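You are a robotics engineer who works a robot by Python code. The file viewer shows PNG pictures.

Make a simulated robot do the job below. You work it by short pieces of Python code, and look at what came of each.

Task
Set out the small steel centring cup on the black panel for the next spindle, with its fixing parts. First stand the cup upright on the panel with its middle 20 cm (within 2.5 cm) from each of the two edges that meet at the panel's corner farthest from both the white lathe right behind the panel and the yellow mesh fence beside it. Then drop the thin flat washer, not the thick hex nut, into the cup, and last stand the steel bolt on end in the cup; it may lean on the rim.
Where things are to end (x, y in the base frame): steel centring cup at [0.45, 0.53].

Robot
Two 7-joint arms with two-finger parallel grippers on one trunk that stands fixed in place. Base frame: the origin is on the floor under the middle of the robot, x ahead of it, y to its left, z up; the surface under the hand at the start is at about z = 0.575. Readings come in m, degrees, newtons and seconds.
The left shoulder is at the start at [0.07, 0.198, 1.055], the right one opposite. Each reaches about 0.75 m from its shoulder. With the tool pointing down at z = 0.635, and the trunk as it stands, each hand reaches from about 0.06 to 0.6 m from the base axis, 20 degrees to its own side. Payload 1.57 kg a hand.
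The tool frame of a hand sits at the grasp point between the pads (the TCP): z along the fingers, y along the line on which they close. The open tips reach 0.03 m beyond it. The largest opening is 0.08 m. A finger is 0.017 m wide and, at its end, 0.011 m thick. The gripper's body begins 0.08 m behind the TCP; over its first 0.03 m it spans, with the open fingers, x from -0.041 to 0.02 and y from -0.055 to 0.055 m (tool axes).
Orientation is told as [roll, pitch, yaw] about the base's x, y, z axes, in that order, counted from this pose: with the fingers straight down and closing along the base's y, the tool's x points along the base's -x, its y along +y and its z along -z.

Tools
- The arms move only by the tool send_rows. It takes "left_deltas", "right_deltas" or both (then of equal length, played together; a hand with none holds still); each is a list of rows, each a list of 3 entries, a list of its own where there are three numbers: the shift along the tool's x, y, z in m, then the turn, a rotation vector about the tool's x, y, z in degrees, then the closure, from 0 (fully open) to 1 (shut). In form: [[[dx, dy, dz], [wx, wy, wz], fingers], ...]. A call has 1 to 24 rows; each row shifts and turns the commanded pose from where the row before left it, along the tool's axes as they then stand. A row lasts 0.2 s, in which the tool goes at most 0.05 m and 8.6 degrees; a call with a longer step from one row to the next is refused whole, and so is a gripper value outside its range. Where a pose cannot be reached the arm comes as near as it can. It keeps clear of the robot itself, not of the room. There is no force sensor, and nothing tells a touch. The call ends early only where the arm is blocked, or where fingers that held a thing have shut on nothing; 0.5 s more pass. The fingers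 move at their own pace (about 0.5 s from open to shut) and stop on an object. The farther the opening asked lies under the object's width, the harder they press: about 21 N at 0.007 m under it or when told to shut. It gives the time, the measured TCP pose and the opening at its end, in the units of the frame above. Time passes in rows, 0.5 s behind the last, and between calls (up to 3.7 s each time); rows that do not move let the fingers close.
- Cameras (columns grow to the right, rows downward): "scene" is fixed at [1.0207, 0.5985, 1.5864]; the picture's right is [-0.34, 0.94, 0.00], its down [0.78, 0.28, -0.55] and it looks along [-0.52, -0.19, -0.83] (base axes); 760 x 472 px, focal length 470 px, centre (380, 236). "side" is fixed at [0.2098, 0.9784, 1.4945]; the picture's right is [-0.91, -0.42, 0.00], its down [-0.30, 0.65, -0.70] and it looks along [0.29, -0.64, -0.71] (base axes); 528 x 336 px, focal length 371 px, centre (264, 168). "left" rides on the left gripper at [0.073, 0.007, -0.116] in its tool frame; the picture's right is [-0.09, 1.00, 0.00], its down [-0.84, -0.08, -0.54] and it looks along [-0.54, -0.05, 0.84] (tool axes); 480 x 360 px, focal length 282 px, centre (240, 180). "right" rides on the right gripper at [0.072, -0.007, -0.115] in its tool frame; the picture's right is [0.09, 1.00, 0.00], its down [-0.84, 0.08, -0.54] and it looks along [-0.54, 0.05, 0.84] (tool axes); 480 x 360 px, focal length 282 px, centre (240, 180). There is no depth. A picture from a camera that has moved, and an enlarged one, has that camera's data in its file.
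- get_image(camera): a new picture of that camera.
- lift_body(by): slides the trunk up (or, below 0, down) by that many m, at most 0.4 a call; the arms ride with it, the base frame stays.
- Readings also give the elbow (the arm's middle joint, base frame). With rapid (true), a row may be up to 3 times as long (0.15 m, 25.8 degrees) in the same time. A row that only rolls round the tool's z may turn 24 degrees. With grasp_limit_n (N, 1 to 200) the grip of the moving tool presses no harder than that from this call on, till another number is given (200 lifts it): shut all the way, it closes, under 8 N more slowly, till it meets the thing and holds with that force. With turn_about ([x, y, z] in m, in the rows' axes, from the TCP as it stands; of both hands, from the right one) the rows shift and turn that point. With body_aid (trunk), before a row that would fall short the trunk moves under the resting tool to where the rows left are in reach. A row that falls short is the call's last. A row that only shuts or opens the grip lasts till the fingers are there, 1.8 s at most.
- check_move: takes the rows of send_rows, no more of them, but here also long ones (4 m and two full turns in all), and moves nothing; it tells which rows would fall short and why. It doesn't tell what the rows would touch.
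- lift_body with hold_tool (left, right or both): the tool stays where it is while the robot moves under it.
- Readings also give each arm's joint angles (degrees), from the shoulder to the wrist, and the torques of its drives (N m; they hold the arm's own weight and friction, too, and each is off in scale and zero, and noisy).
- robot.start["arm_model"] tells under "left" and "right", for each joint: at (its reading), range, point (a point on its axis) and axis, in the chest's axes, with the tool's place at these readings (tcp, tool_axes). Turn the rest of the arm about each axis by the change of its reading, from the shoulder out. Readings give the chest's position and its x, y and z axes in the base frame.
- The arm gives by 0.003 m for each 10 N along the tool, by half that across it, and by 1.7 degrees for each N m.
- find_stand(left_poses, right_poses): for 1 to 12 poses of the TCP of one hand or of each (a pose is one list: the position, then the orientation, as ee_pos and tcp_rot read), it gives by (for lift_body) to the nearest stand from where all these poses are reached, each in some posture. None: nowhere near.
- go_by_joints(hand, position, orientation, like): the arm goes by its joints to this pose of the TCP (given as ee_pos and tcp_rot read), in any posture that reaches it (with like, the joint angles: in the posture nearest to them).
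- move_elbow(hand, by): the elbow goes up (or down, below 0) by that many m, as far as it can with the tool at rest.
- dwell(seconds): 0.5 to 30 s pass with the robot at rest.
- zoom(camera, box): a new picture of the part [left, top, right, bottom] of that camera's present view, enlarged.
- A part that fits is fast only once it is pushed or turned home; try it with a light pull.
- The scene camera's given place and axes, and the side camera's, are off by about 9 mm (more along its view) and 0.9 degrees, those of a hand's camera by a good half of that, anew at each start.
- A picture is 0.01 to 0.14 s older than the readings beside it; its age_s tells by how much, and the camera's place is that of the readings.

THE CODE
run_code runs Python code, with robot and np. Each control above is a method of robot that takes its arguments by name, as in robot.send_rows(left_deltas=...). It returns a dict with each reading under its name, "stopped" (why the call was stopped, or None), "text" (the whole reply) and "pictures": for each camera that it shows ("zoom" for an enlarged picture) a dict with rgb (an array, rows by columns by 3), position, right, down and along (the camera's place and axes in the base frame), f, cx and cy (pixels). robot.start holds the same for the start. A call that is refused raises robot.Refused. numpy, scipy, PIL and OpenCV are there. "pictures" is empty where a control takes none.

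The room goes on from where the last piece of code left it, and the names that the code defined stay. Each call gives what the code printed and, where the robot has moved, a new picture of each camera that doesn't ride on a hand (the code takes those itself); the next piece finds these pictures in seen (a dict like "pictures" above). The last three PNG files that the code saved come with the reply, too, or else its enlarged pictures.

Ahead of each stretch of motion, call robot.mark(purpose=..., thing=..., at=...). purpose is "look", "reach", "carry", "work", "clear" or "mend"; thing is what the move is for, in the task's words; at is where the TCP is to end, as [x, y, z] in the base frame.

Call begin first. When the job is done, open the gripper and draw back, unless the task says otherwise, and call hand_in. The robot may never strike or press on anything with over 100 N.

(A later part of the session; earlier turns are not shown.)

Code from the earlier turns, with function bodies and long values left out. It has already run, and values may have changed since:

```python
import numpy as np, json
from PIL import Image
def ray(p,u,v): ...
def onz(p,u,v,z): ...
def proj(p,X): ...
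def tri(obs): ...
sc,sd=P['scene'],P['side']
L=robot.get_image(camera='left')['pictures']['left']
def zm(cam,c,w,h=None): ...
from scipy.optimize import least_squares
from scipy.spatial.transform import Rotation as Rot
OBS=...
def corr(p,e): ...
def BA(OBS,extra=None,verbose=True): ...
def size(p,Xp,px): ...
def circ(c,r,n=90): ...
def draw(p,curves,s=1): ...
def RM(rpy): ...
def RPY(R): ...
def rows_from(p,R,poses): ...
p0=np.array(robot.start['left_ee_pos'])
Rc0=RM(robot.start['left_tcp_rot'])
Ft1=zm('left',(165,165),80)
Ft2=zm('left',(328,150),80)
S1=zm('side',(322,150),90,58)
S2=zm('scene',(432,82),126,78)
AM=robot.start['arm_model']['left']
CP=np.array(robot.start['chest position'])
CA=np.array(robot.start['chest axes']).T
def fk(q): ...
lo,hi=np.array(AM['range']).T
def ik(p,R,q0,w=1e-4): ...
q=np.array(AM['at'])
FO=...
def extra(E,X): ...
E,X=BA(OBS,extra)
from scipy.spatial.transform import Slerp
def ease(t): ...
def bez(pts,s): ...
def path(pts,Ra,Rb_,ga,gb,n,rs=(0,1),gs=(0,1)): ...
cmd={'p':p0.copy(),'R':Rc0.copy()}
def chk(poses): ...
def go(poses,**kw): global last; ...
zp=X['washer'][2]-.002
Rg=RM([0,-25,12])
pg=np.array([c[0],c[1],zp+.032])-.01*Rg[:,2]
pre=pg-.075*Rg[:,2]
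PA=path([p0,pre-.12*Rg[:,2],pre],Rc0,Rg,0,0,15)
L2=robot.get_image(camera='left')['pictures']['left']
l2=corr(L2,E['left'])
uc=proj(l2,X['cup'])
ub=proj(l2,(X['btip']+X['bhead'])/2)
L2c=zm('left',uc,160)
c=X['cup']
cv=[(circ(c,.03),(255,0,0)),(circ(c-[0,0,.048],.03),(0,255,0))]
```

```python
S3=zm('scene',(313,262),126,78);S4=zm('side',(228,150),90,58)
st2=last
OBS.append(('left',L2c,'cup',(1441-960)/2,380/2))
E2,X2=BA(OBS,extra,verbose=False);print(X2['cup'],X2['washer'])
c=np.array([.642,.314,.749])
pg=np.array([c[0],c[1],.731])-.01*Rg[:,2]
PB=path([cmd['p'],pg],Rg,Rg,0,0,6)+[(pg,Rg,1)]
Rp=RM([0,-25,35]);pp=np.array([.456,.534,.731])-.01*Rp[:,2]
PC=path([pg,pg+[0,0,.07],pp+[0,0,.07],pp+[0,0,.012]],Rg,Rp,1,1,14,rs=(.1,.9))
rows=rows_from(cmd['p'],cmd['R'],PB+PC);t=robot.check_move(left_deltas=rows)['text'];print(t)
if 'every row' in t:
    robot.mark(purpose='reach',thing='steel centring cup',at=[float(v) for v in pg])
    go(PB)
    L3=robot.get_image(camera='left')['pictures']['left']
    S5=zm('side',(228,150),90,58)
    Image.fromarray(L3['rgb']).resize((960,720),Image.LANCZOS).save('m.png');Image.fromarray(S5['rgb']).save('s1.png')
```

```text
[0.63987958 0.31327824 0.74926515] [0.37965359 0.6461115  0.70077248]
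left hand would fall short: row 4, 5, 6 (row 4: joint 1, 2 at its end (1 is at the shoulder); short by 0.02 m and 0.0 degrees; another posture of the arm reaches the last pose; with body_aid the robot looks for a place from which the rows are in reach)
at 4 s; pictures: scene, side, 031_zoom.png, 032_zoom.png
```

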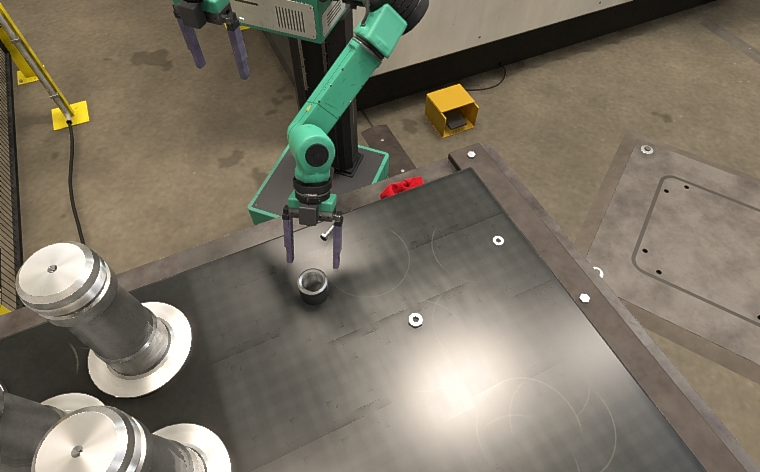

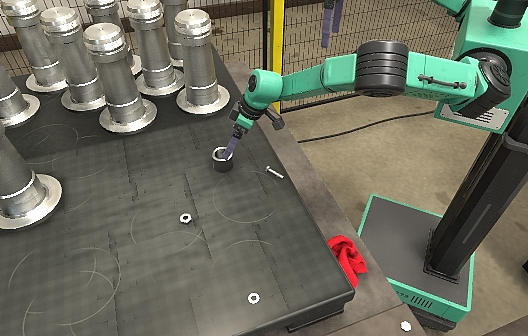

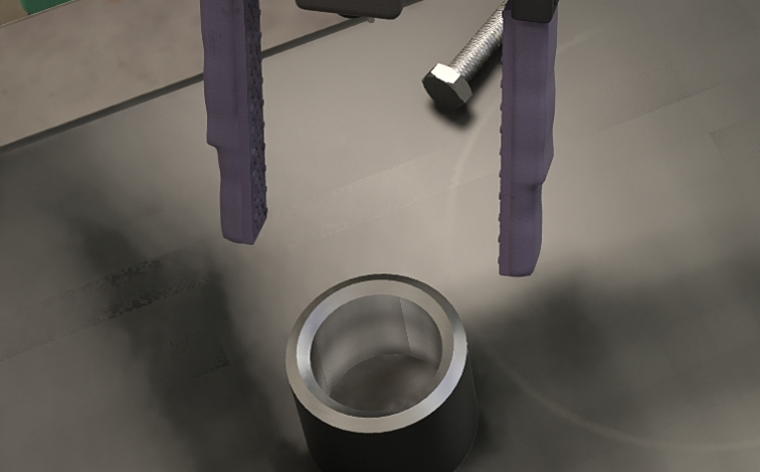

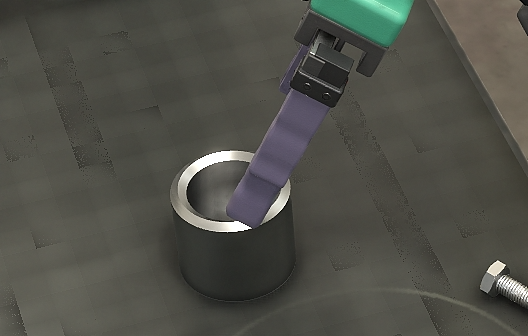

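```python
qn=np.array(last['left_joint angles'])
CP0=np.array([0.0036,0.0012,1.0557])
def sim(poses,q,dz):
    global CP
    CP=CP0+[0,0,dz];out=[]
    p,R,_=fk(q)
    for name,p2,R2 in poses:
        em=0
        for a,b,_ in path([p,p2],R,R2,0,0,8):
            q,e=ik(a,b,q,w=2e-4);em=max(em,e)
        p,R=np.array(p2),R2
        print('  ',name,q.round(0),round(em,4),fk(q)[2][3].round(2))
    CP=CP0
    return q
for dz in (-.05,-.067,-.1):
    print(dz)
    sim([('cup',pg,Rg),('place',pp,Rp),('up',pp+[0,0,.07],Rp),('washer',[.379,.646,.729],RM([0,0,55])),('drop',[.456,.534,.78],RM([0,0,45])),('bolt',[.51,.278,.73],RM([0,20,-11]))],qn,dz)
print(robot.find_stand(left_poses=[[*pg,0,-25,12],[*pp,0,-25,35],[.379,.646,.729,0,0,55]])['text'])
print(robot.find_stand(left_poses=[[.381,.649,.728,0,0,35]])['text'])
```

```text
-0.05
   cup [-66. 147.  29.  79. 100. -33.  54.] 0.0853 [0.28 0.32 1.07]
   place [-26. 122. -17. 102.  85. -27.  65.] 0.0239 [0.15 0.41 1.11]
   up [-12. 125. -20. 104.  98. -36.  53.] 0.0 [0.13 0.41 1.14]
   washer [-66. 117.  19.  44. 135. -65.  20.] 0.0965 [0.19 0.42 1.03]
   drop [-52. 128.  14.  62. 134. -67.  30.] 0.0806 [0.22 0.39 1.08]
   bolt [-66. 147.  39.  79. 125. -74.  16.] 0.2961 [0.28 0.32 1.08]
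-0.067
   cup [-66. 147.  32.  76. 103. -37.  50.] 0.0228 [0.28 0.32 1.06]
   place [-19. 119. -18. 103.  85. -33.  61.] 0.0001 [0.13 0.42 1.09]
   up [ -7. 123. -19. 104.  98. -41.  51.] 0.0 [0.11 0.41 1.11]
   washer [-66. 118.  21.  41. 135. -69.  19.] 0.0631 [0.2  0.41 1.02]
   drop [-50. 128.  15.  62. 133. -70.  31.] 0.0476 [0.21 0.39 1.07]
   bolt [-66. 147.  41.  77. 125. -78.  15.] 0.2466 [0.28 0.32 1.06]
-0.1
   cup [-64. 144.  38.  77. 102. -44.  48.] 0.0 [0.27 0.33 1.03]
   place [ -3. 108. -19. 104.  81. -49.  55.] 0.0002 [0.1  0.44 1.02]
   up [  4. 113. -16. 103.  92. -56.  49.] 0.0 [0.09 0.43 1.05]
   washer [-66. 118.  27.  36. 131. -76.  18.] 0.0159 [0.2  0.41 0.99]
   drop [-46. 126.  18.  62. 128. -75.  32.] 0.0012 [0.2  0.39 1.04]
   bolt [-66. 147.  46.  73. 124. -85.  15.] 0.1662 [0.28 0.32 1.03]
by: None
by: None
at 4 s; pictures: scene, side
```

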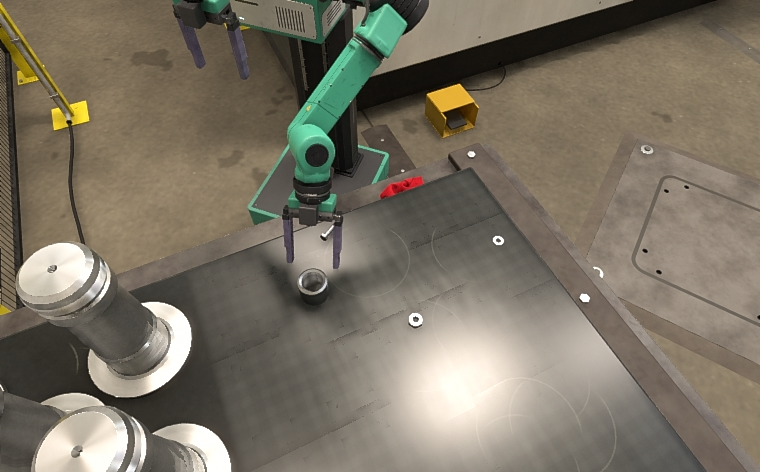

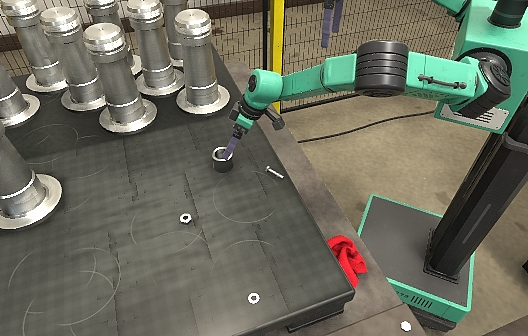

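```python
def ck(poses,dz=0,start=None):
    return robot.check_move(left_deltas=rows_from(cmd['p'],cmd['R'],[(np.array(p)-[0,0,dz],R,0) for p,R in poses]))['text']
for dz,yaw in ((0,-25),(-.05,0),(-.065,12),(-.065,0),(-.065,-10),(-.11,12)):
    Rg_=RM([0,-25,yaw]);pg_=np.array([c[0],c[1],.731])-.01*Rg_[:,2]
    print(dz,yaw,ck([(pg_,Rg_),(pg_+[0,0,.04],Rg_),(pp+[0,0,.04],Rp),(pp,Rp),(pp+[0,0,.07],Rp),([.379,.646,.79],RM([0,0,55])),([.379,.646,.729],RM([0,0,55]))],dz))
for pit in (0,-3,-6,-10,-15):
    print(pit,robot.find_stand(left_poses=[[.38,.647,.729,0,pit,55]])['text'])
```

```text
0 -25 left hand would fall short: row 1, 2, 6, 7 (row 1: joint 1, 2 at its end (1 is at the shoulder); short by 0.037 m and 18.0 degrees; the last pose is in reach with the trunk moved by -0.05 m; with body_aid the robot looks for a place from which the rows are in reach)
-0.05 0 left hand would fall short: row 1, 7 (row 1: joint 1, 2 at its end (1 is at the shoulder); short by 0.006 m and 1.0 degrees; another posture of the arm reaches the last pose; with body_aid the robot looks for a place from which the rows are in reach)
-0.065 12 left hand would fall short: row 7 (row 7: joint 1 at its end (1 is at the shoulder); short by 0.033 m and 0.0 degrees; another posture of the arm reaches the last pose; with body_aid the robot looks for a place from which the rows are in reach)
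-0.065 0 left hand would fall short: row 7 (row 7: joint 1 at its end (1 is at the shoulder); short by 0.034 m and 0.0 degrees; another posture of the arm reaches the last pose; with body_aid the robot looks for a place from which the rows are in reach)
-0.065 -10 left hand would fall short: row 7 (row 7: joint 1 at its end (1 is at the shoulder); short by 0.034 m and 0.0 degrees; another posture of the arm reaches the last pose; with body_aid the robot looks for a place from which the rows are in reach)
-0.11 12 every row is in reach
0 by: None
-3 by: None
-6 by: None
-10 by: -0.1
-15 by: -0.1
at 4 s; pictures: scene, side
```

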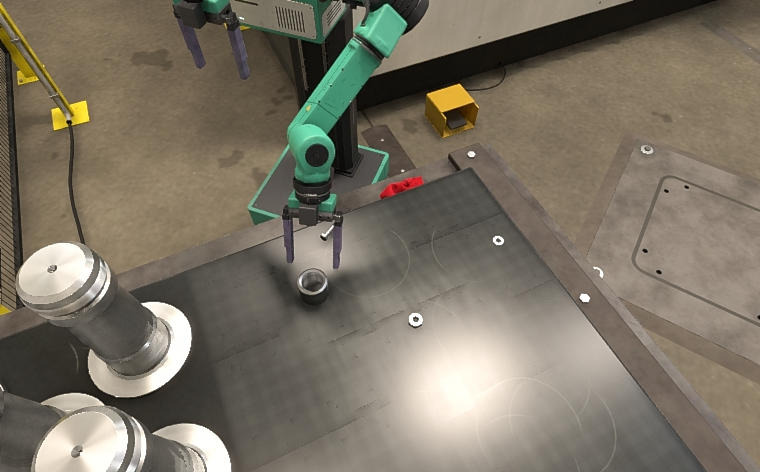

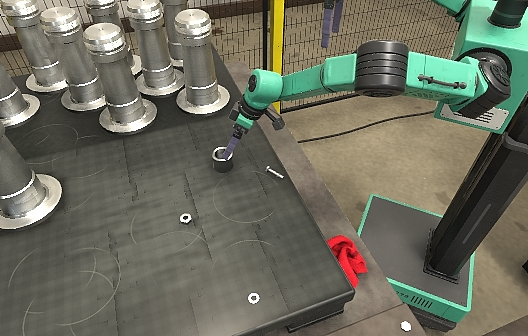

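```python
Rg=RM([0,-25,8]);pg=np.array([c[0],c[1],.732])-.01*Rg[:,2]
robot.mark(purpose='reach',thing='steel centring cup',at=[float(v) for v in pg])
r=robot.lift_body(by=-.065);print(r['text'])
cmd['p']=cmd['p']+[0,0,-.065]
PB=path([cmd['p'],pg],cmd['R'],Rg,0,0,4)+[(pg,Rg,1)]
t=robot.check_move(left_deltas=rows_from(cmd['p'],cmd['R'],PB))['text'];print(t)
if 'every row' in t and np.linalg.norm(cmd['p']-r['left_ee_pos'])<.004:
    go(PB)
    L3=robot.get_image(camera='left')['pictures']['left']
    S5=zm('side',(228,150),90,58)
    Image.fromarray(L3['rgb']).resize((960,720),Image.LANCZOS).save('m.png');Image.fromarray(S5['rgb']).save('s1.png')
```

```text
time_s: 5.0
left_ee_pos: [0.603, 0.3061, 0.7423]
left_tcp_rot: [0.0, -25.0, 12.1]
left_opening: 0.0799
left_joint angles: [-59.7, 140.7, 30.0, 91.0, 90.5, -37.5, 61.5]
left_joint torques: [11.97, 2.74, 4.9, -3.01, -0.69, 0.24, -0.03]
left_elbow: [0.2595, 0.3457, 1.0742]
right_ee_pos: [0.4277, 0.0733, 1.0006]
right_tcp_rot: [-0.1, 0.1, 0.1]
right_opening: 0.08
right_joint angles: [109.7, -1.5, -68.2, 72.5, 103.9, -115.3, 80.8]
right_joint torques: [10.68, 1.48, 5.09, -0.98, -0.76, 0.11, -0.07]
right_elbow: [0.3028, -0.1674, 1.0851]
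trunk travel left (down, up): [-0.564, 0.376]
chest position: [0.0037, 0.0015, 0.9915]
chest axes: [[1.0, 0.0, -0.0027], [0.0, 1.0, -0.0011], [0.0027, 0.0011, 1.0]]
every row is in reach
cmd [0.6378 0.3134 0.7411] [  0. -25.   8.] stopped None
time_s 7.2
left_ee_pos [0.6368, 0.3126, 0.7401]
left_tcp_rot [-0.1, -25.1, 8.1]
left_opening 0.0598
left_joint angles [-66.1, 146.4, 33.0, 76.1, 104.4, -36.4, 44.1]
left_joint torques [13.66, 0.88, 3.88, -3.45, -0.88, 0.43, 0.02]
left_elbow [0.2765, 0.3252, 1.0572]
left joints allow a turn about the tool's z of [210.0, -120.0]
chest position [0.0039, 0.0012, 0.9911]
at 7 s; pictures: scene, side, m.png, s1.png
```

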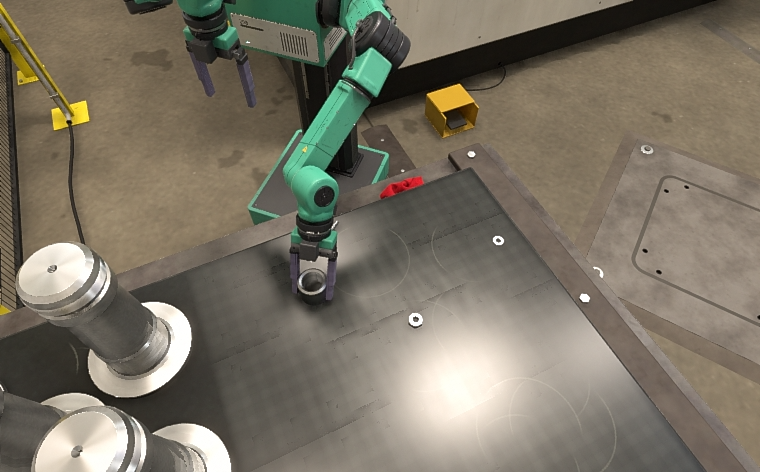

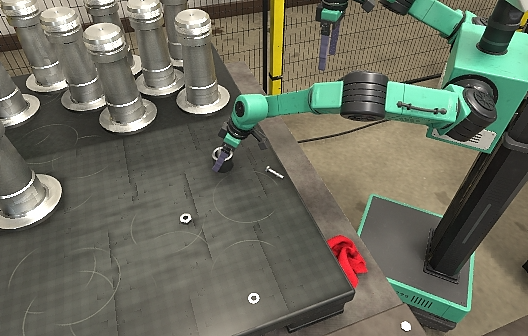

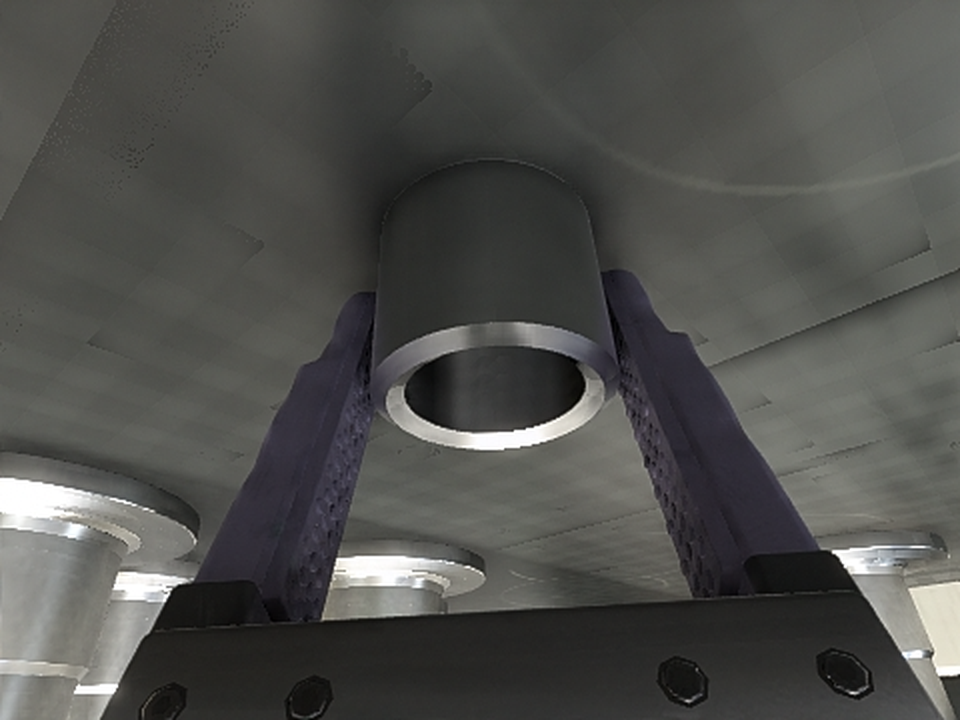

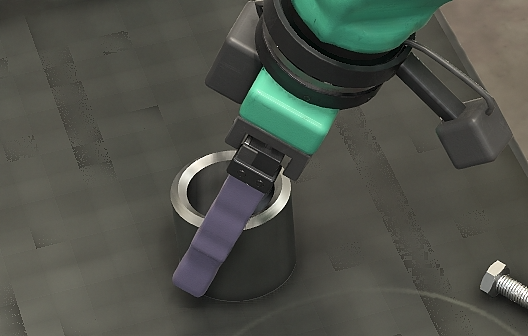

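```python
st3=last
l_=corr(L,E['left'])
a1,a2,b1,b2=[onz(l_,*uv,.696)[:2] for uv in [(388,0),(479,111),(258,0),(165,131)]]
e1=(a2-a1)/np.linalg.norm(a2-a1);e2=(b2-b1)/np.linalg.norm(b2-b1)
tt=np.linalg.solve(np.c_[e1,-e2],b1-a1);K=a1+tt[0]*e1;print('corner',K,'spot',K+.2*(e1+e2))
T=np.array([.455,.534])
Rp=RM([0,-25,40]);pp=np.array([*T,.732])-.01*Rp[:,2]
PC=path([pg,pg+[0,0,.075],pp+[0,0,.075],pp+[0,0,.008]],Rg,Rp,1,1,15,rs=(.1,.9))+[(pp+[0,0,.004],Rp,1),(pp+[0,0,.001],Rp,1),(pp,Rp,1)]
t=robot.check_move(left_deltas=rows_from(cmd['p'],cmd['R'],PC))['text'];print(t)
if 'every row' in t:
    robot.mark(purpose='carry',thing='steel centring cup',at=[float(v) for v in pp])
    go(PC)
    L4=robot.get_image(camera='left')['pictures']['left']
    S6=zm('side',proj(corr(sd,E['side']),[*T,.73]),90,58);S7=zm('scene',proj(corr(sc,E['scene']),[*T,.73]),126,78)
    Image.fromarray(L4['rgb']).resize((960,720),Image.LANCZOS).save('m.png');Image.fromarray(S6['rgb']).save('s1.png');Image.fromarray(S7['rgb']).save('s2.png')
```

```text
corner [0.17657464 0.53133596] spot [0.45854857 0.53538064]
every row is in reach
cmd [0.4518 0.5313 0.7411] [  0. -25.  40.] stopped stopped in row 10 (left hand): the held thing left the tool; the commanded pose is now the measured one
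time_s 10.0
left_ee_pos [0.4943, 0.4832, 0.7916]
left_tcp_rot [-0.1, -24.9, 31.7]
left_opening 0.0
left_joint angles [-22.9, 109.9, 5.6, 103.5, 81.6, -53.1, 58.7]
left_joint torques [7.83, 8.45, 6.52, -1.78, -0.75, 0.2, -0.02]
left_elbow [0.1311, 0.4322, 1.0619]
left joints allow a turn about the tool's z of [230.0, -110.0]
chest position [0.0034, 0.0014, 0.9903]
at 10 s; pictures: scene, side, m.png, s1.png, s2.png
```

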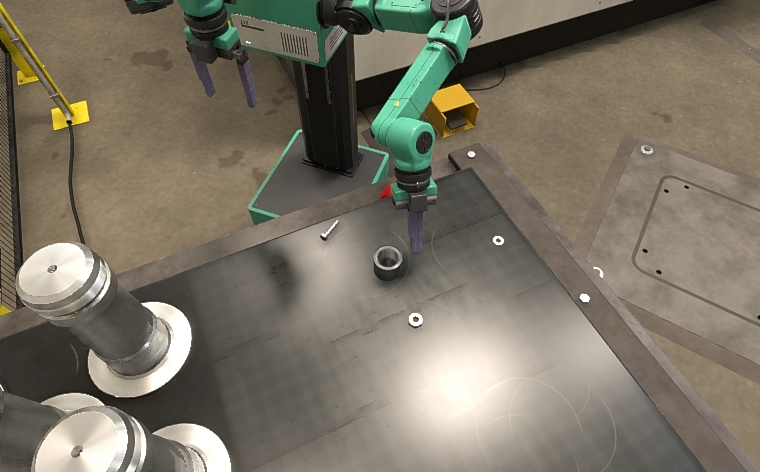

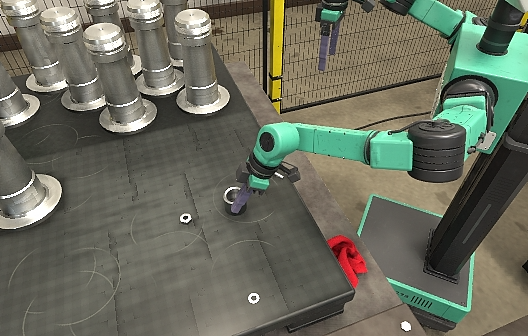

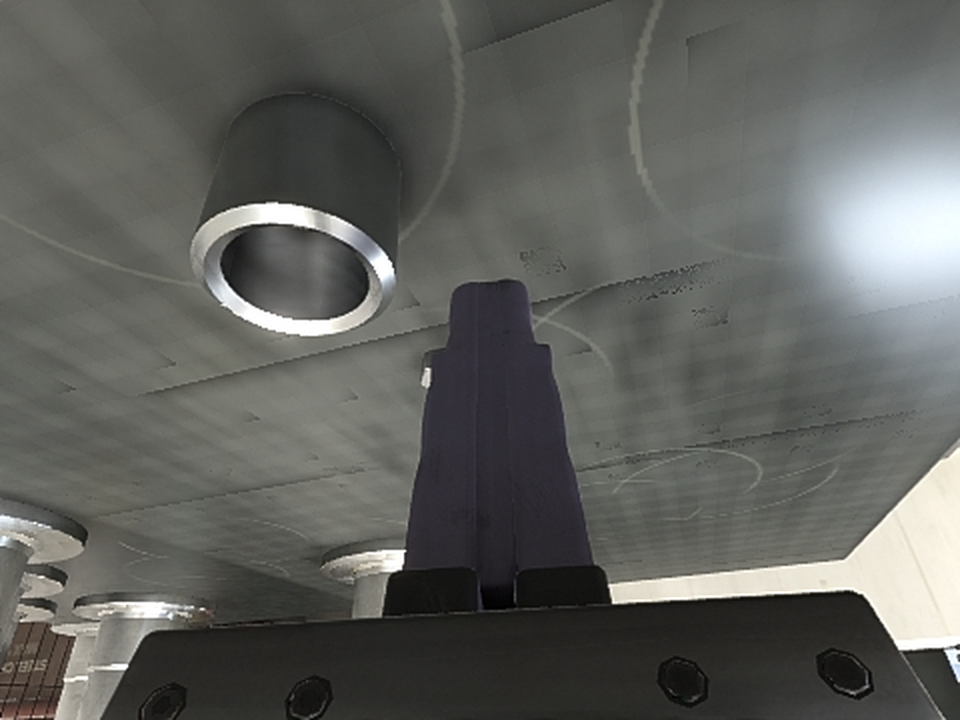

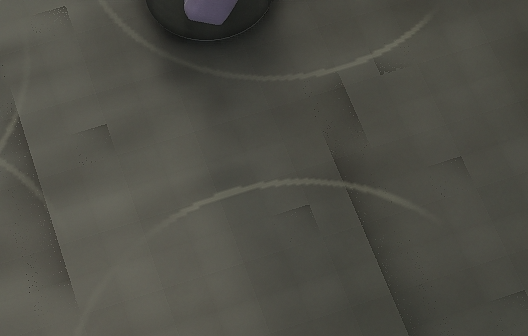

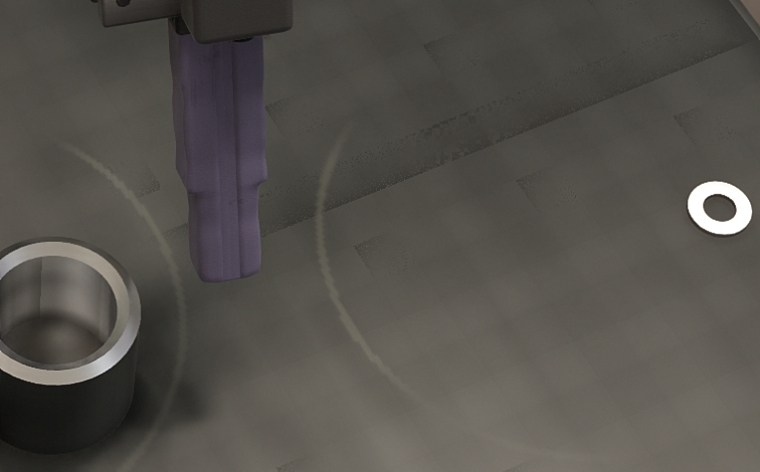

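```python
st4=last;print(last['text'])
cmd['p']=np.array(last['left_ee_pos']);cmd['R']=RM(last['left_tcp_rot'])
L4c=zm('left',(148,108),176);S8=zm('scene',(388,262),126,78);S9=zm('side',(236,198),90,58)
Image.fromarray(L4c['rgb']).resize((960,720),Image.LANCZOS).save('m.png');Image.fromarray(S8['rgb']).save('s1.png');Image.fromarray(S9['rgb']).save('s2.png')
print(onz(corr(L4,E['left']),293/2,268/2,.749),onz(corr(sc,E['scene']),388,258,.749))
```

```text
time_s: 10.0
left_ee_pos: [0.4943, 0.4832, 0.7916]
left_tcp_rot: [-0.1, -24.9, 31.7]
left_opening: 0.0
left_joint angles: [-22.9, 109.9, 5.6, 103.5, 81.6, -53.1, 58.7]
left_joint torques: [7.83, 8.45, 6.52, -1.78, -0.75, 0.2, -0.02]
left_elbow: [0.1311, 0.4322, 1.0619]
right_ee_pos: [0.4278, 0.0737, 1.0016]
right_tcp_rot: [-0.1, 0.1, 0.1]
right_opening: 0.08
right_joint angles: [109.6, -1.4, -68.2, 72.4, 103.8, -115.3, 80.7]
right_joint torques: [11.87, 2.17, 5.11, -0.97, -0.64, 0.03, -0.05]
right_elbow: [0.3028, -0.1652, 1.0874]
left joints allow a turn about the tool's z of: [230.0, -110.0]
trunk travel left (down, up): [-0.564, 0.376]
chest position: [0.0034, 0.0014, 0.9903]
chest axes: [[1.0, 0.0, -0.0023], [0.0, 1.0, -0.002], [0.0023, 0.002, 1.0]]
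stopped in row 10 (left hand): the held thing left the tool; the commanded pose is now the measured one
[0.53159679 0.43519281 0.749     ] [0.53558568 0.43755648 0.749     ]
at 10 s; pictures: m.png, s1.png, s2.png
```

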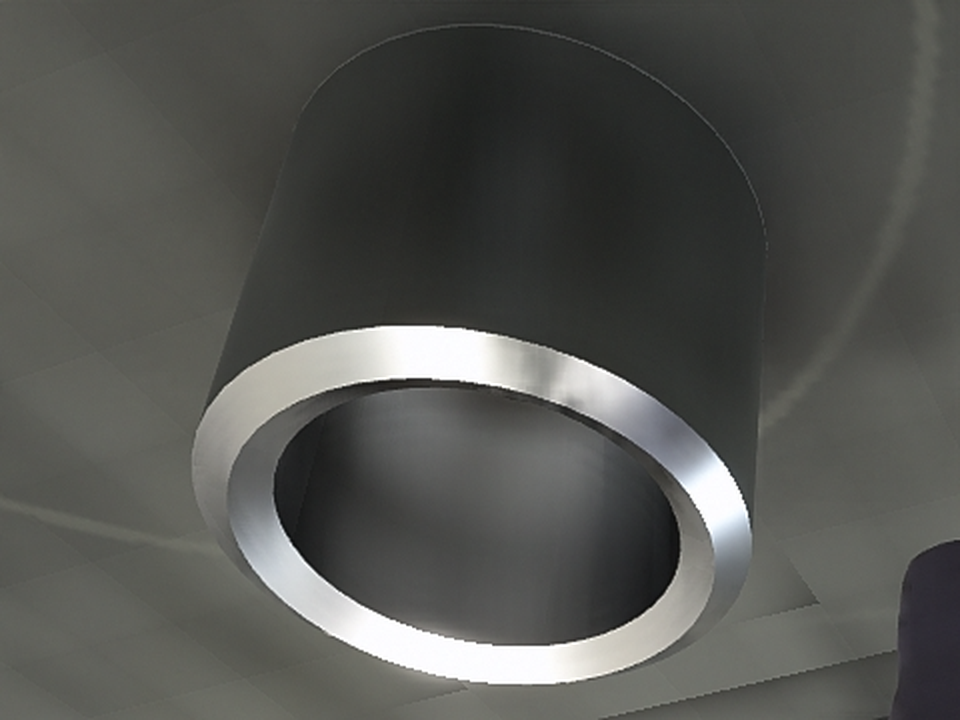

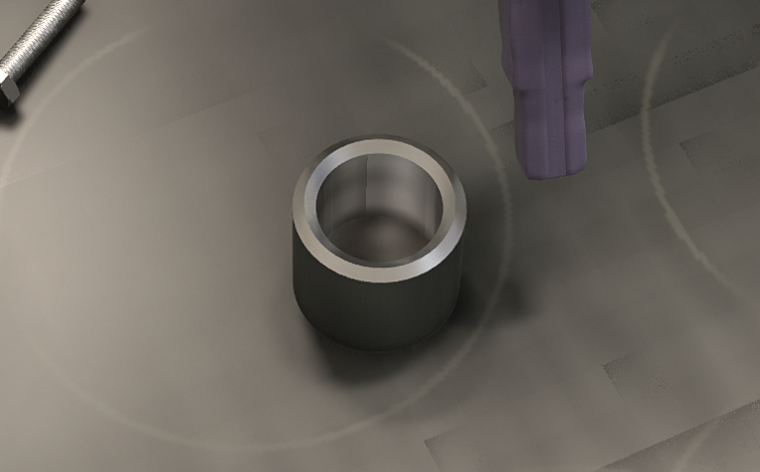

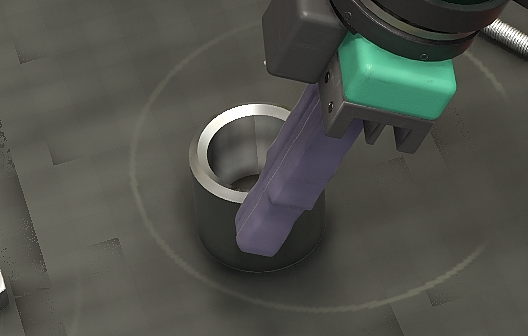

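```python
def fitcup(p,bot,ch,rid,s=2,r=.030,x0=(.53,.435,.7)):
    def f(x):
        o=[]
        for pts,z,rr in ((bot,x[2],r),(ch,x[2]+x[3],r),(rid,x[2]+x[4],x[5])):
            o+=[np.linalg.norm(onz(p,u/s,v/s,z)[:2]-x[:2])-rr for u,v in pts]
        return np.array(o)*1000
    q=least_squares(f,[*x0,.046,.05,.026],x_scale=.001);return q.x.round(4),q.fun.std().round(2)
print(fitcup(corr(L4c,E['left']),[(305,105),(345,60),(400,33),(480,23),(580,42),(680,100),(745,175),(767,245)],[(193,460),(215,398),(300,342),(420,324),(550,348),(660,402),(735,480),(753,545)],[(228,497),(260,428),(340,387),(430,378),(560,404),(660,468),(715,570),(670,650),(530,685),(400,665),(280,595)]))
print('held',fitcup(corr(L3,E['left']),[(385,215),(420,176),(485,158),(550,173),(588,212)],[(372,392),(420,340),(495,321),(570,335),(621,380)],[(386,400),(430,359),(495,345),(560,355),(606,390),(560,438),(495,450),(430,439)],x0=(.64,.31,.7)))
print(onz(corr(S8,E['scene']),379.5,203,.749),onz(corr(S3,E['scene']),376.5,348,.749))
c2=np.array([.533,.436])
for pit in (0,-5,-10):
  for yaw in (0,30):
    R_=RM([0,pit,yaw]);g=np.array([*c2,.725])-.011*R_[:,2];R2=RM([0,pit,yaw+10]);h=np.array([*T,.725])-.011*R2[:,2]
    print(pit,yaw,ck([(g+[0,0,.06],R_),(g,R_),(g+[0,0,.01],R_),(h+[0,0,.01],R2),(h,R2)]))
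```

```text
(array([0.5366, 0.4374, 0.6992, 0.0491, 0.0523, 0.026 ]), np.float64(0.2))
held (array([0.6425, 0.3127, 0.6979, 0.0503, 0.0532, 0.0261]), np.float64(0.53))
[0.53227349 0.43621028 0.749     ] [0.63809444 0.31282807 0.749     ]
0 0 every row is in reach
0 30 every row is in reach
-5 0 every row is in reach
-5 30 every row is in reach
-10 0 every row is in reach
-10 30 every row is in reach
at 10 s; pictures: scene, side
```

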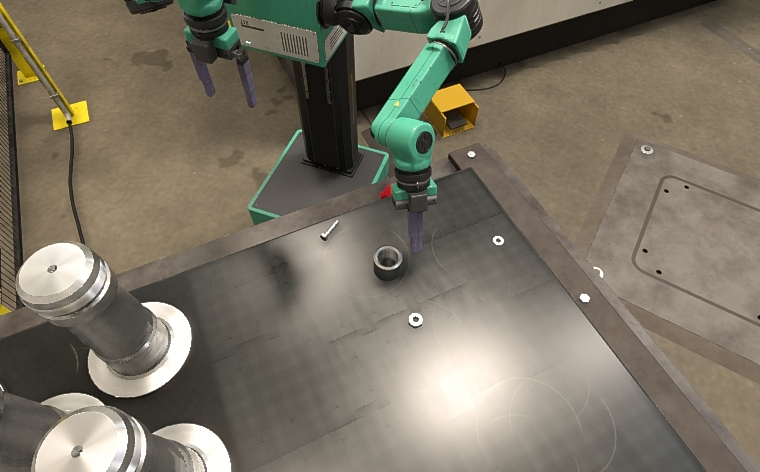

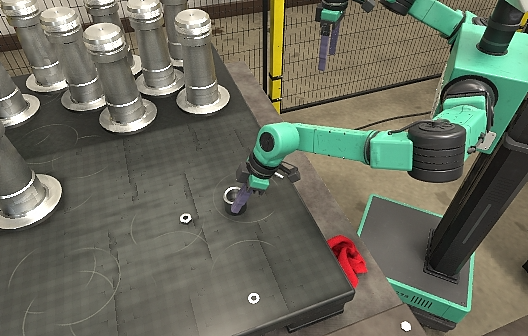

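```python
c2=np.array([.536,.437]);Rv=RM([0,0,35]);g=np.array([*c2,.735])
P1=path([cmd['p'],(cmd['p']+[*c2,.80])/2+[0,0,.012],[*c2,.805],[*c2,.792]],cmd['R'],Rv,1,0,7,gs=(0,.45))
P2=[(np.array([*c2,z]),Rv,0) for z in (.784,.772,.758,.746,.738,.735)]+[(g,Rv,0),(g,Rv,1)]
chk(P1+P2)
print([round(min((p+R@[x,0,.03])[2] for x in(-.0085,.0085)),3) for p,R,_ in P1])
robot.mark(purpose='mend',thing='steel centring cup',at=[float(v) for v in g])
go(P1+P2)
L5=robot.get_image(camera='left')['pictures']['left']
S10=zm('scene',(388,255),126,78);S11=zm('side',(236,192),90,58)
Image.fromarray(L5['rgb']).resize((960,720),Image.LANCZOS).save('m.png');Image.fromarray(S10['rgb']).save('s1.png');Image.fromarray(S11['rgb']).save('s2.png')
```

```text
max step 0.01691989140590233 5.345675220493246 left hand would fall short: row 13 (row 13: joint 1, 2 at its end (1 is at the shoulder); short by 0.004 m and 0.0 degrees; another posture of the arm reaches the last pose; with body_aid the robot looks for a place from which the rows are in reach)
[np.float64(0.763), np.float64(0.768), np.float64(0.771), np.float64(0.771), np.float64(0.768), np.float64(0.764), np.float64(0.762)]
cmd [0.536 0.437 0.735] [ 0.  0. 35.] stopped None
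time_s 13.5
left_ee_pos [0.5339, 0.4333, 0.7398]
left_tcp_rot [-0.1, -0.5, 34.9]
left_opening 0.0798
left_joint angles [-64.7, 146.4, 18.0, 55.3, 145.6, -63.1, 28.4]
left_joint torques [12.51, 2.63, 2.28, -4.38, -0.61, -0.1, -0.05]
left_elbow [0.2739, 0.3289, 1.0591]
left hand out of reach, approached as far as the arm can row 13 (row 13: joint 1, 2 at its end (1 is at the shoulder); short by 0.004 m and 0.0 degrees)
left joints allow a turn about the tool's z of [200.0, -140.0]
chest position [0.0024, 0.0013, 0.9914]
at 13 s; pictures: scene, side, m.png, s1.png, s2.png
```

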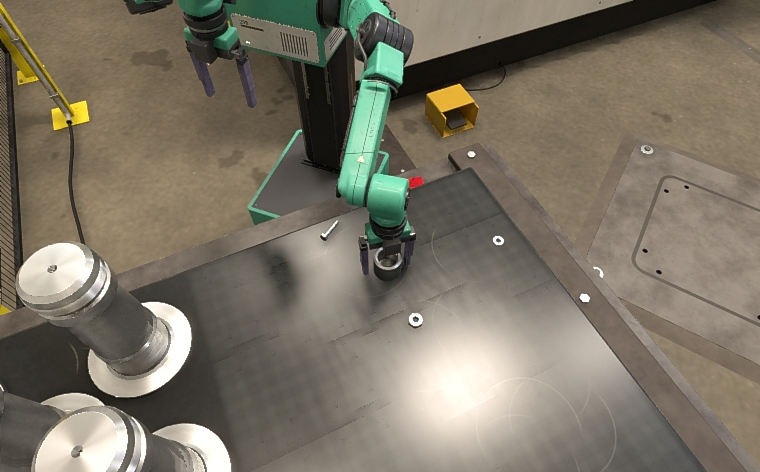

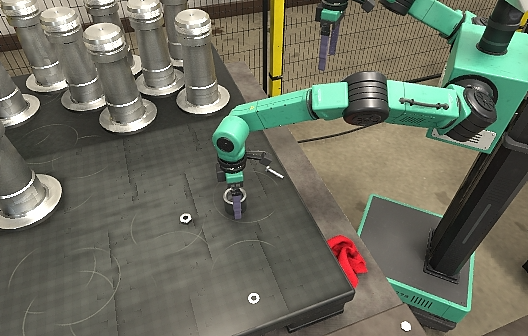

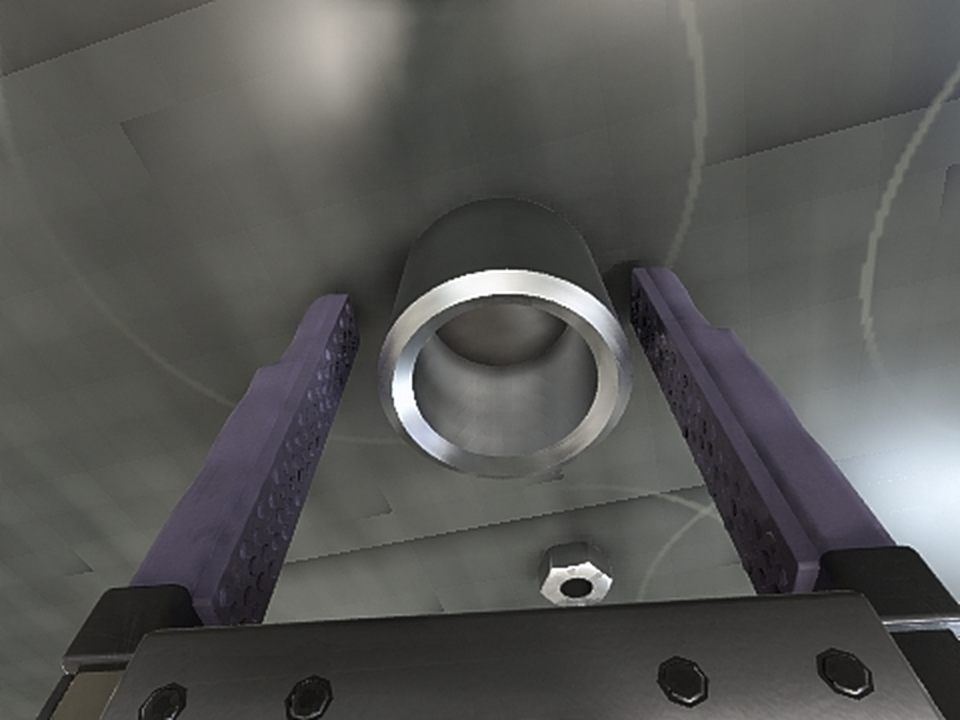

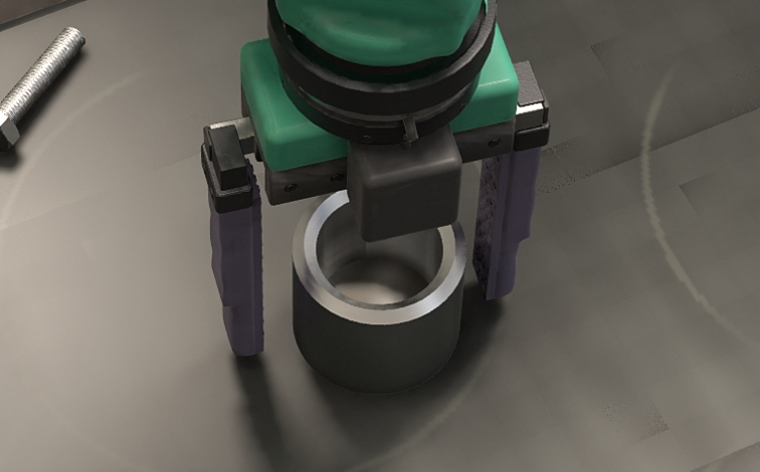

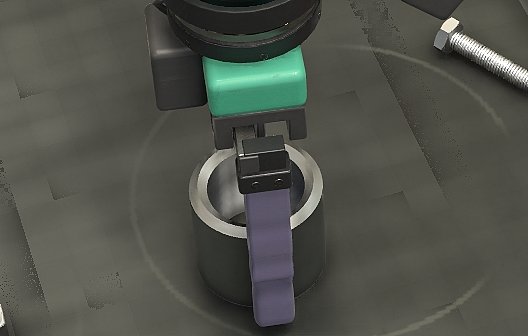

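```python
st5=last;print(last['text'][-600:])
cmd['p']=np.array(last['left_ee_pos']);cmd['R']=RM(last['left_tcp_rot'])
L5c=zm('left',(252,168),200)
Image.fromarray(L5c['rgb']).resize((960,720),Image.LANCZOS).save('m.png')
qn=np.array(last['left_joint angles']);CP0=np.array([0.003,0.0013,0.991])
h=np.array([*T,.735]);W=np.array([.381,.646,.729]);Rw=RM([0,0,45])
B=np.array([.513,.278,.707])
for dz in (-.06,-.09,-.12,-.15):
    print(dz)
    for a in (10,15,20):
        Rb_=RM([0,a,-11]);b=B-.022*Rb_[:,2];Rf=RM([0,a-75,30]);f=np.array([*T,.76])-.022*Rf[:,2]
        print(a,ck([(g,Rv),(h,Rv),(h+[0,0,.06],Rv),(W+[0,0,.06],Rw),(W,Rw),(W+[0,0,.06],Rw),(h+[0,0,.05],Rv),(b+[0,0,.06],Rb_),(b,Rb_),(b+[0,0,.08],Rb_),(f+[0,0,.07],Rf),(f,Rf)],dz)[:170])
    Rb_=RM([0,15,-11]);b=B-.022*Rb_[:,2];Rf=RM([0,-60,30])
    sim([('cup',g,Rv),('place',h,Rv),('washer',W,Rw),('drop',h+[0,0,.05],Rv),('bolt',b,Rb_),('fin',f,Rf)],qn,dz)
```

```text
the arm can: row 13 (row 13: joint 1, 2 at its end (1 is at the shoulder); short by 0.004 m and 0.0 degrees)
right_ee_pos: [0.4279, 0.0732, 1.0016]
right_tcp_rot: [-0.1, 0.1, 0.0]
right_opening: 0.08
right_joint angles: [109.6, -1.4, -68.2, 72.6, 103.9, -115.3, 80.9]
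right_joint torques: [11.26, 2.16, 5.07, -1.12, -0.66, 0.02, 0.0]
right_elbow: [0.3028, -0.1652, 1.0874]
left joints allow a turn about the tool's z of: [200.0, -140.0]
trunk travel left (down, up): [-0.564, 0.376]
chest position: [0.0024, 0.0013, 0.9914]
chest axes: [[1.0, 0.0, -0.003], [0.0, 1.0, -0.0014], [0.003, 0.0014, 1.0]]
-0.06
10 every row is in reach
15 left hand would fall short: row 9 (row 9: joint 1, 2 at its end (1 is at the shoulder); short by 0.03 m and 0.0 degrees; another posture of the arm reaches the last pose;
20 left hand would fall short: row 8, 9, 10 (row 8: joint 1, 2 at its end (1 is at the shoulder); short by 0.03 m and 6.0 degrees; another posture of the arm reaches the las
   cup [-61. 147.  19.  51. 146. -72.  27.] 0.0 [0.27 0.33 1.01]
   place [-48. 133.   7.  60. 141. -69.  17.] 0.0 [0.22 0.38 1.03]
   washer [-66. 120.  30.  32. 130. -81.   7.] 0.0057 [0.21 0.41 0.96]
   drop [-43. 126.  21.  61. 126. -80.  23.] 0.0001 [0.2  0.39 1.03]
   bolt [-66. 147.  50.  71. 122. -87.  15.] 0.0578 [0.28 0.32 1.  ]
   fin [-44.  54.  40. 124.  20. -52.  53.] 0.0001 [-0.01  0.41  0.82]
-0.09
10 left hand would fall short: row 4, 6 (row 4: joint 1 at its end (1 is at the shoulder); short by 0.01 m and 1.0 degrees; another posture of the arm reaches the last pose;
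15 left hand would fall short: row 4, 6 (row 4: joint 1 at its end (1 is at the shoulder); short by 0.01 m and 1.0 degrees; another posture of the arm reaches the last pose;
20 left hand would fall short: row 4, 6, 8, 9, 10 (row 4: joint 1 at its end (1 is at the shoulder); short by 0.01 m and 1.0 degrees; another posture of the arm reaches the 
   cup [-58. 147.  20.  50. 145. -76.  27.] 0.0 [0.27 0.33 0.99]
   place [-44. 133.   8.  60. 140. -73.  18.] 0.0 [0.21 0.38 1.01]
   washer [-66. 123.  30.  25. 131. -86.   4.] 0.001 [0.21 0.4  0.94]
   drop [-41. 129.  18.  57. 130. -84.  20.] 0.0002 [0.2  0.39 1.01]
   bolt [-66. 147.  55.  68. 121. -93.  14.] 0.018 [0.28 0.32 0.98]
   fin [-46.  57.  46. 126.  26. -55.  51.] 0.0001 [-0.    0.42  0.8 ]
-0.12
10 left hand would fall short: row 4, 5, 6 (row 4: the arm is stretched; short by 0.023 m and 2.0 degrees; another posture of the arm reaches the last pose; with body_aid th
15 left hand would fall short: row 4, 5, 6, 10 (row 4: the arm is stretched; short by 0.023 m and 2.0 degrees; another posture of the arm reaches the last pose; with body_ai
20 left hand would fall short: row 4, 5, 6, 8, 9, 10 (row 4: the arm is stretched; short by 0.023 m and 2.0 degrees; another posture of the arm reaches the last pose; with b
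   cup [-56. 147.  22.  48. 143. -80.  27.] 0.0 [0.26 0.33 0.97]
   place [-42. 133.  10.  58. 138. -78.  18.] 0.0 [0.21 0.38 0.98]
   washer [-66. 121.  49.  24. 113. -93.   6.] 0.0071 [0.21 0.4  0.91]
   drop [-48. 121.  46.  56. 110. -96.  25.] 0.0002 [0.19 0.4  0.95]
   bolt [-66. 147.  60.  65. 119. -99.  14.] 0.0 [0.28 0.31 0.95]
   fin [-48.  59.  52. 128.  31. -59.  50.] 0.0001 [0.   0.42 0.79]
-0.15
10 left hand would fall short: row 4, 5, 6, 7 (row 4: the arm is stretched; short by 0.057 m and 4.0 degrees; another posture of the arm reaches the last pose; with body_aid
15 left hand would fall short: row 4, 5, 6, 7, 8, 10 (row 4: the arm is stretched; short by 0.057 m and 4.0 degrees; another posture of the arm reaches the last pose; with b
20 left hand would fall short: row 4, 5, 6, 7, 8, 9, 10 (row 4: the arm is stretched; short by 0.057 m and 4.0 degrees; another posture of the arm reaches the last pose; wit
   cup [-55. 147.  26.  44. 140. -86.  27.] 0.0 [0.26 0.32 0.94]
   place [-40. 132.  15.  55. 134. -84.  18.] 0.0 [0.2  0.38 0.96]
   washer [-66. 120.  64.  24.  99. -98.   7.] 0.033 [0.21 0.4  0.89]
   drop [ -56.  121.   66.   51.   99. -105.   24.] 0.0215 [0.2  0.4  0.92]
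   bolt [ -66.  147.   66.   63.  116. -105.   15.] 0.0 [0.28 0.31 0.92]
   fin [-51.  62.  60. 128.  37. -62.  50.] 0.0001 [0.01 0.43 0.77]
at 13 s; pictures: scene, side, m.png
```

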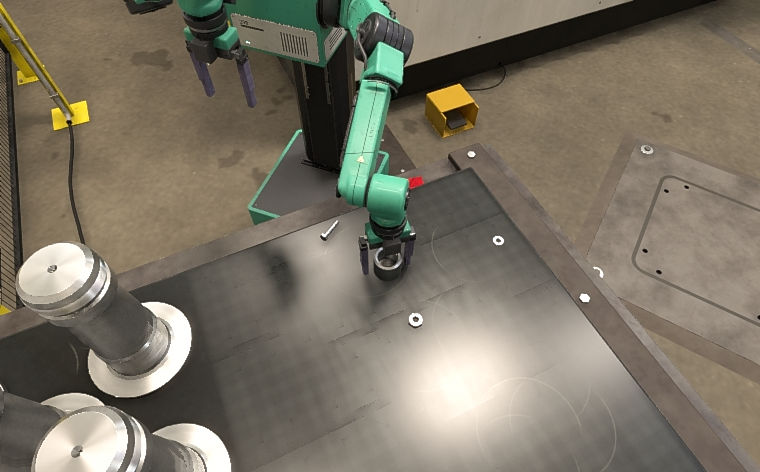

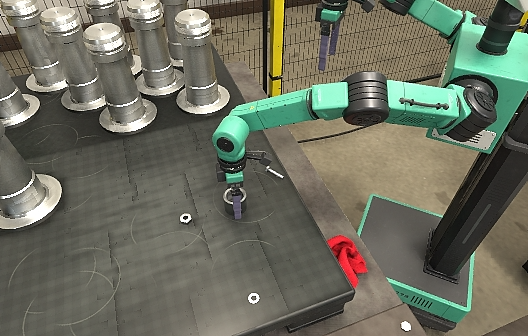

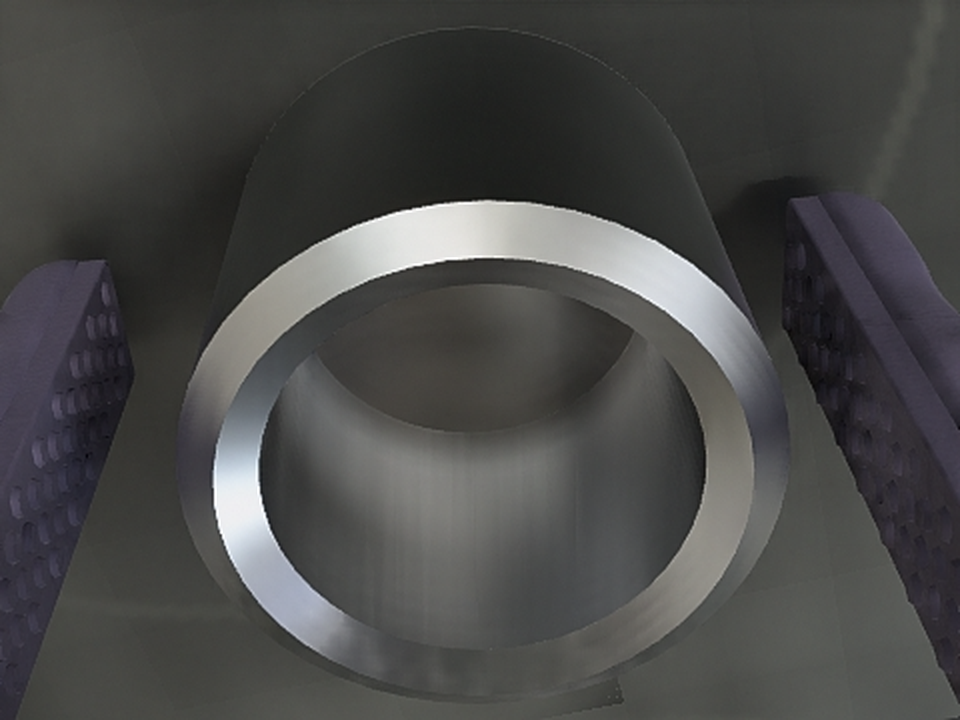

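```python
l5=corr(L5c,E['left'])
fit=fitcup(l5,[(247,175),(290,102),(370,48),(475,27),(580,48),(650,98),(690,160)],[(177,460),(205,352),(300,250),(400,210),(490,199),(600,217),(700,275),(765,355),(791,445)],[(213,480),(245,375),(340,292),(420,265),(490,258),(590,274),(690,338),(754,470),(700,610),(490,694),(300,637)])
print(fit);fc=fit[0]
for zf in (.703,.705,.707,.709):
    print(zf,[round(np.linalg.norm(onz(l5,u/2,v/2,zf)[:2]-fc[:2]),4) for u,v in [(316,355),(380,412),(470,432),(570,407),(640,335)]])
print('inner',[round(np.linalg.norm(onz(l5,u/2,v/2,fc[2]+fc[3])[:2]-fc[:2]),4) for u,v in [(259,470),(490,284),(706,460),(480,649)]])
def run(poses,purpose,thing,at=None,**kw):
    rows=rows_from(cmd['p'],cmd['R'],poses)
    t=robot.check_move(left_deltas=rows)['text']
    if 'every row' not in t: print('NOT SENT',t);return False
    robot.mark(purpose=purpose,thing=thing,at=[float(v) for v in (poses[-1][0] if at is None else at)])
    go(poses,**kw);return last['stopped'] is None
g=np.array([fc[0],fc[1],.735])
robot.mark(purpose='mend',thing='steel centring cup',at=[float(v) for v in g])
r=robot.lift_body(by=-.06,hold_tool='left');print(r['text'])
cmd['p']=np.array(r['left_ee_pos']);cmd['R']=RM(r['left_tcp_rot'])
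if np.linalg.norm(fc[:2]-c2)<.004 and run(path([cmd['p'],g],cmd['R'],Rv,0,0,2)+[(g,Rv,1)],'mend','steel centring cup'):
    st6=last
    L6=robot.get_image(camera='left')['pictures']['left']
    S11=zm('side',(236,192),90,58)
    Image.fromarray(L6['rgb']).resize((960,720),Image.LANCZOS).save('m.png');Image.fromarray(S11['rgb']).save('s2.png')
```

```text
(array([0.5357, 0.4384, 0.6972, 0.0496, 0.0526, 0.026 ]), np.float64(0.2))
0.703 [np.float64(0.0229), np.float64(0.0234), np.float64(0.0234), np.float64(0.0237), np.float64(0.0235)]
0.705 [np.float64(0.0222), np.float64(0.0222), np.float64(0.0221), np.float64(0.0225), np.float64(0.0228)]
0.707 [np.float64(0.0215), np.float64(0.0211), np.float64(0.0207), np.float64(0.0213), np.float64(0.0221)]
0.709 [np.float64(0.0209), np.float64(0.0199), np.float64(0.0194), np.float64(0.0202), np.float64(0.0215)]
inner [np.float64(0.022), np.float64(0.0218), np.float64(0.0219), np.float64(0.0222)]
time_s: 15.1
left_ee_pos: [0.533, 0.4358, 0.7392]
left_tcp_rot: [-0.1, -0.5, 34.9]
left_opening: 0.0798
left_joint angles: [-56.6, 146.6, 16.9, 56.0, 145.5, -70.0, 28.5]
left_joint torques: [12.3, 3.76, 2.69, -4.47, -0.63, -0.01, -0.07]
left_elbow: [0.2612, 0.3283, 1.0234]
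right_ee_pos: [0.4267, 0.0733, 0.9403]
right_tcp_rot: [-0.2, 0.1, 0.1]
right_opening: 0.08
right_joint angles: [109.7, -1.4, -68.1, 72.6, 103.9, -115.4, 80.9]
right_joint torques: [10.89, 2.39, 4.9, -0.87, -0.73, 0.12, -0.05]
right_elbow: [0.3014, -0.163, 1.0278]
trunk travel left (down, up): [-0.504, 0.436]
chest position: [0.0022, 0.0006, 0.932]
chest axes: [[1.0, 0.0, -0.003], [0.0, 1.0, -0.0014], [0.003, 0.0014, 1.0]]
cmd [0.5357 0.4384 0.735 ] [ 0.  0. 35.] stopped None
time_s 16.9
left_ee_pos [0.5372, 0.4374, 0.7346]
left_tcp_rot [-0.1, 0.2, 35.0]
left_opening 0.0593
left_joint angles [-59.5, 144.8, 22.0, 53.7, 141.3, -72.0, 29.3]
left_joint torques [12.74, 4.21, 3.03, -4.22, -0.46, -0.26, -0.08]
left_elbow [0.266, 0.3345, 1.0158]
left joints allow a turn about the tool's z of [210.0, -140.0]
chest position [0.0026, 0.001, 0.9323]
at 17 s; pictures: scene, side, m.png, s2.png
```

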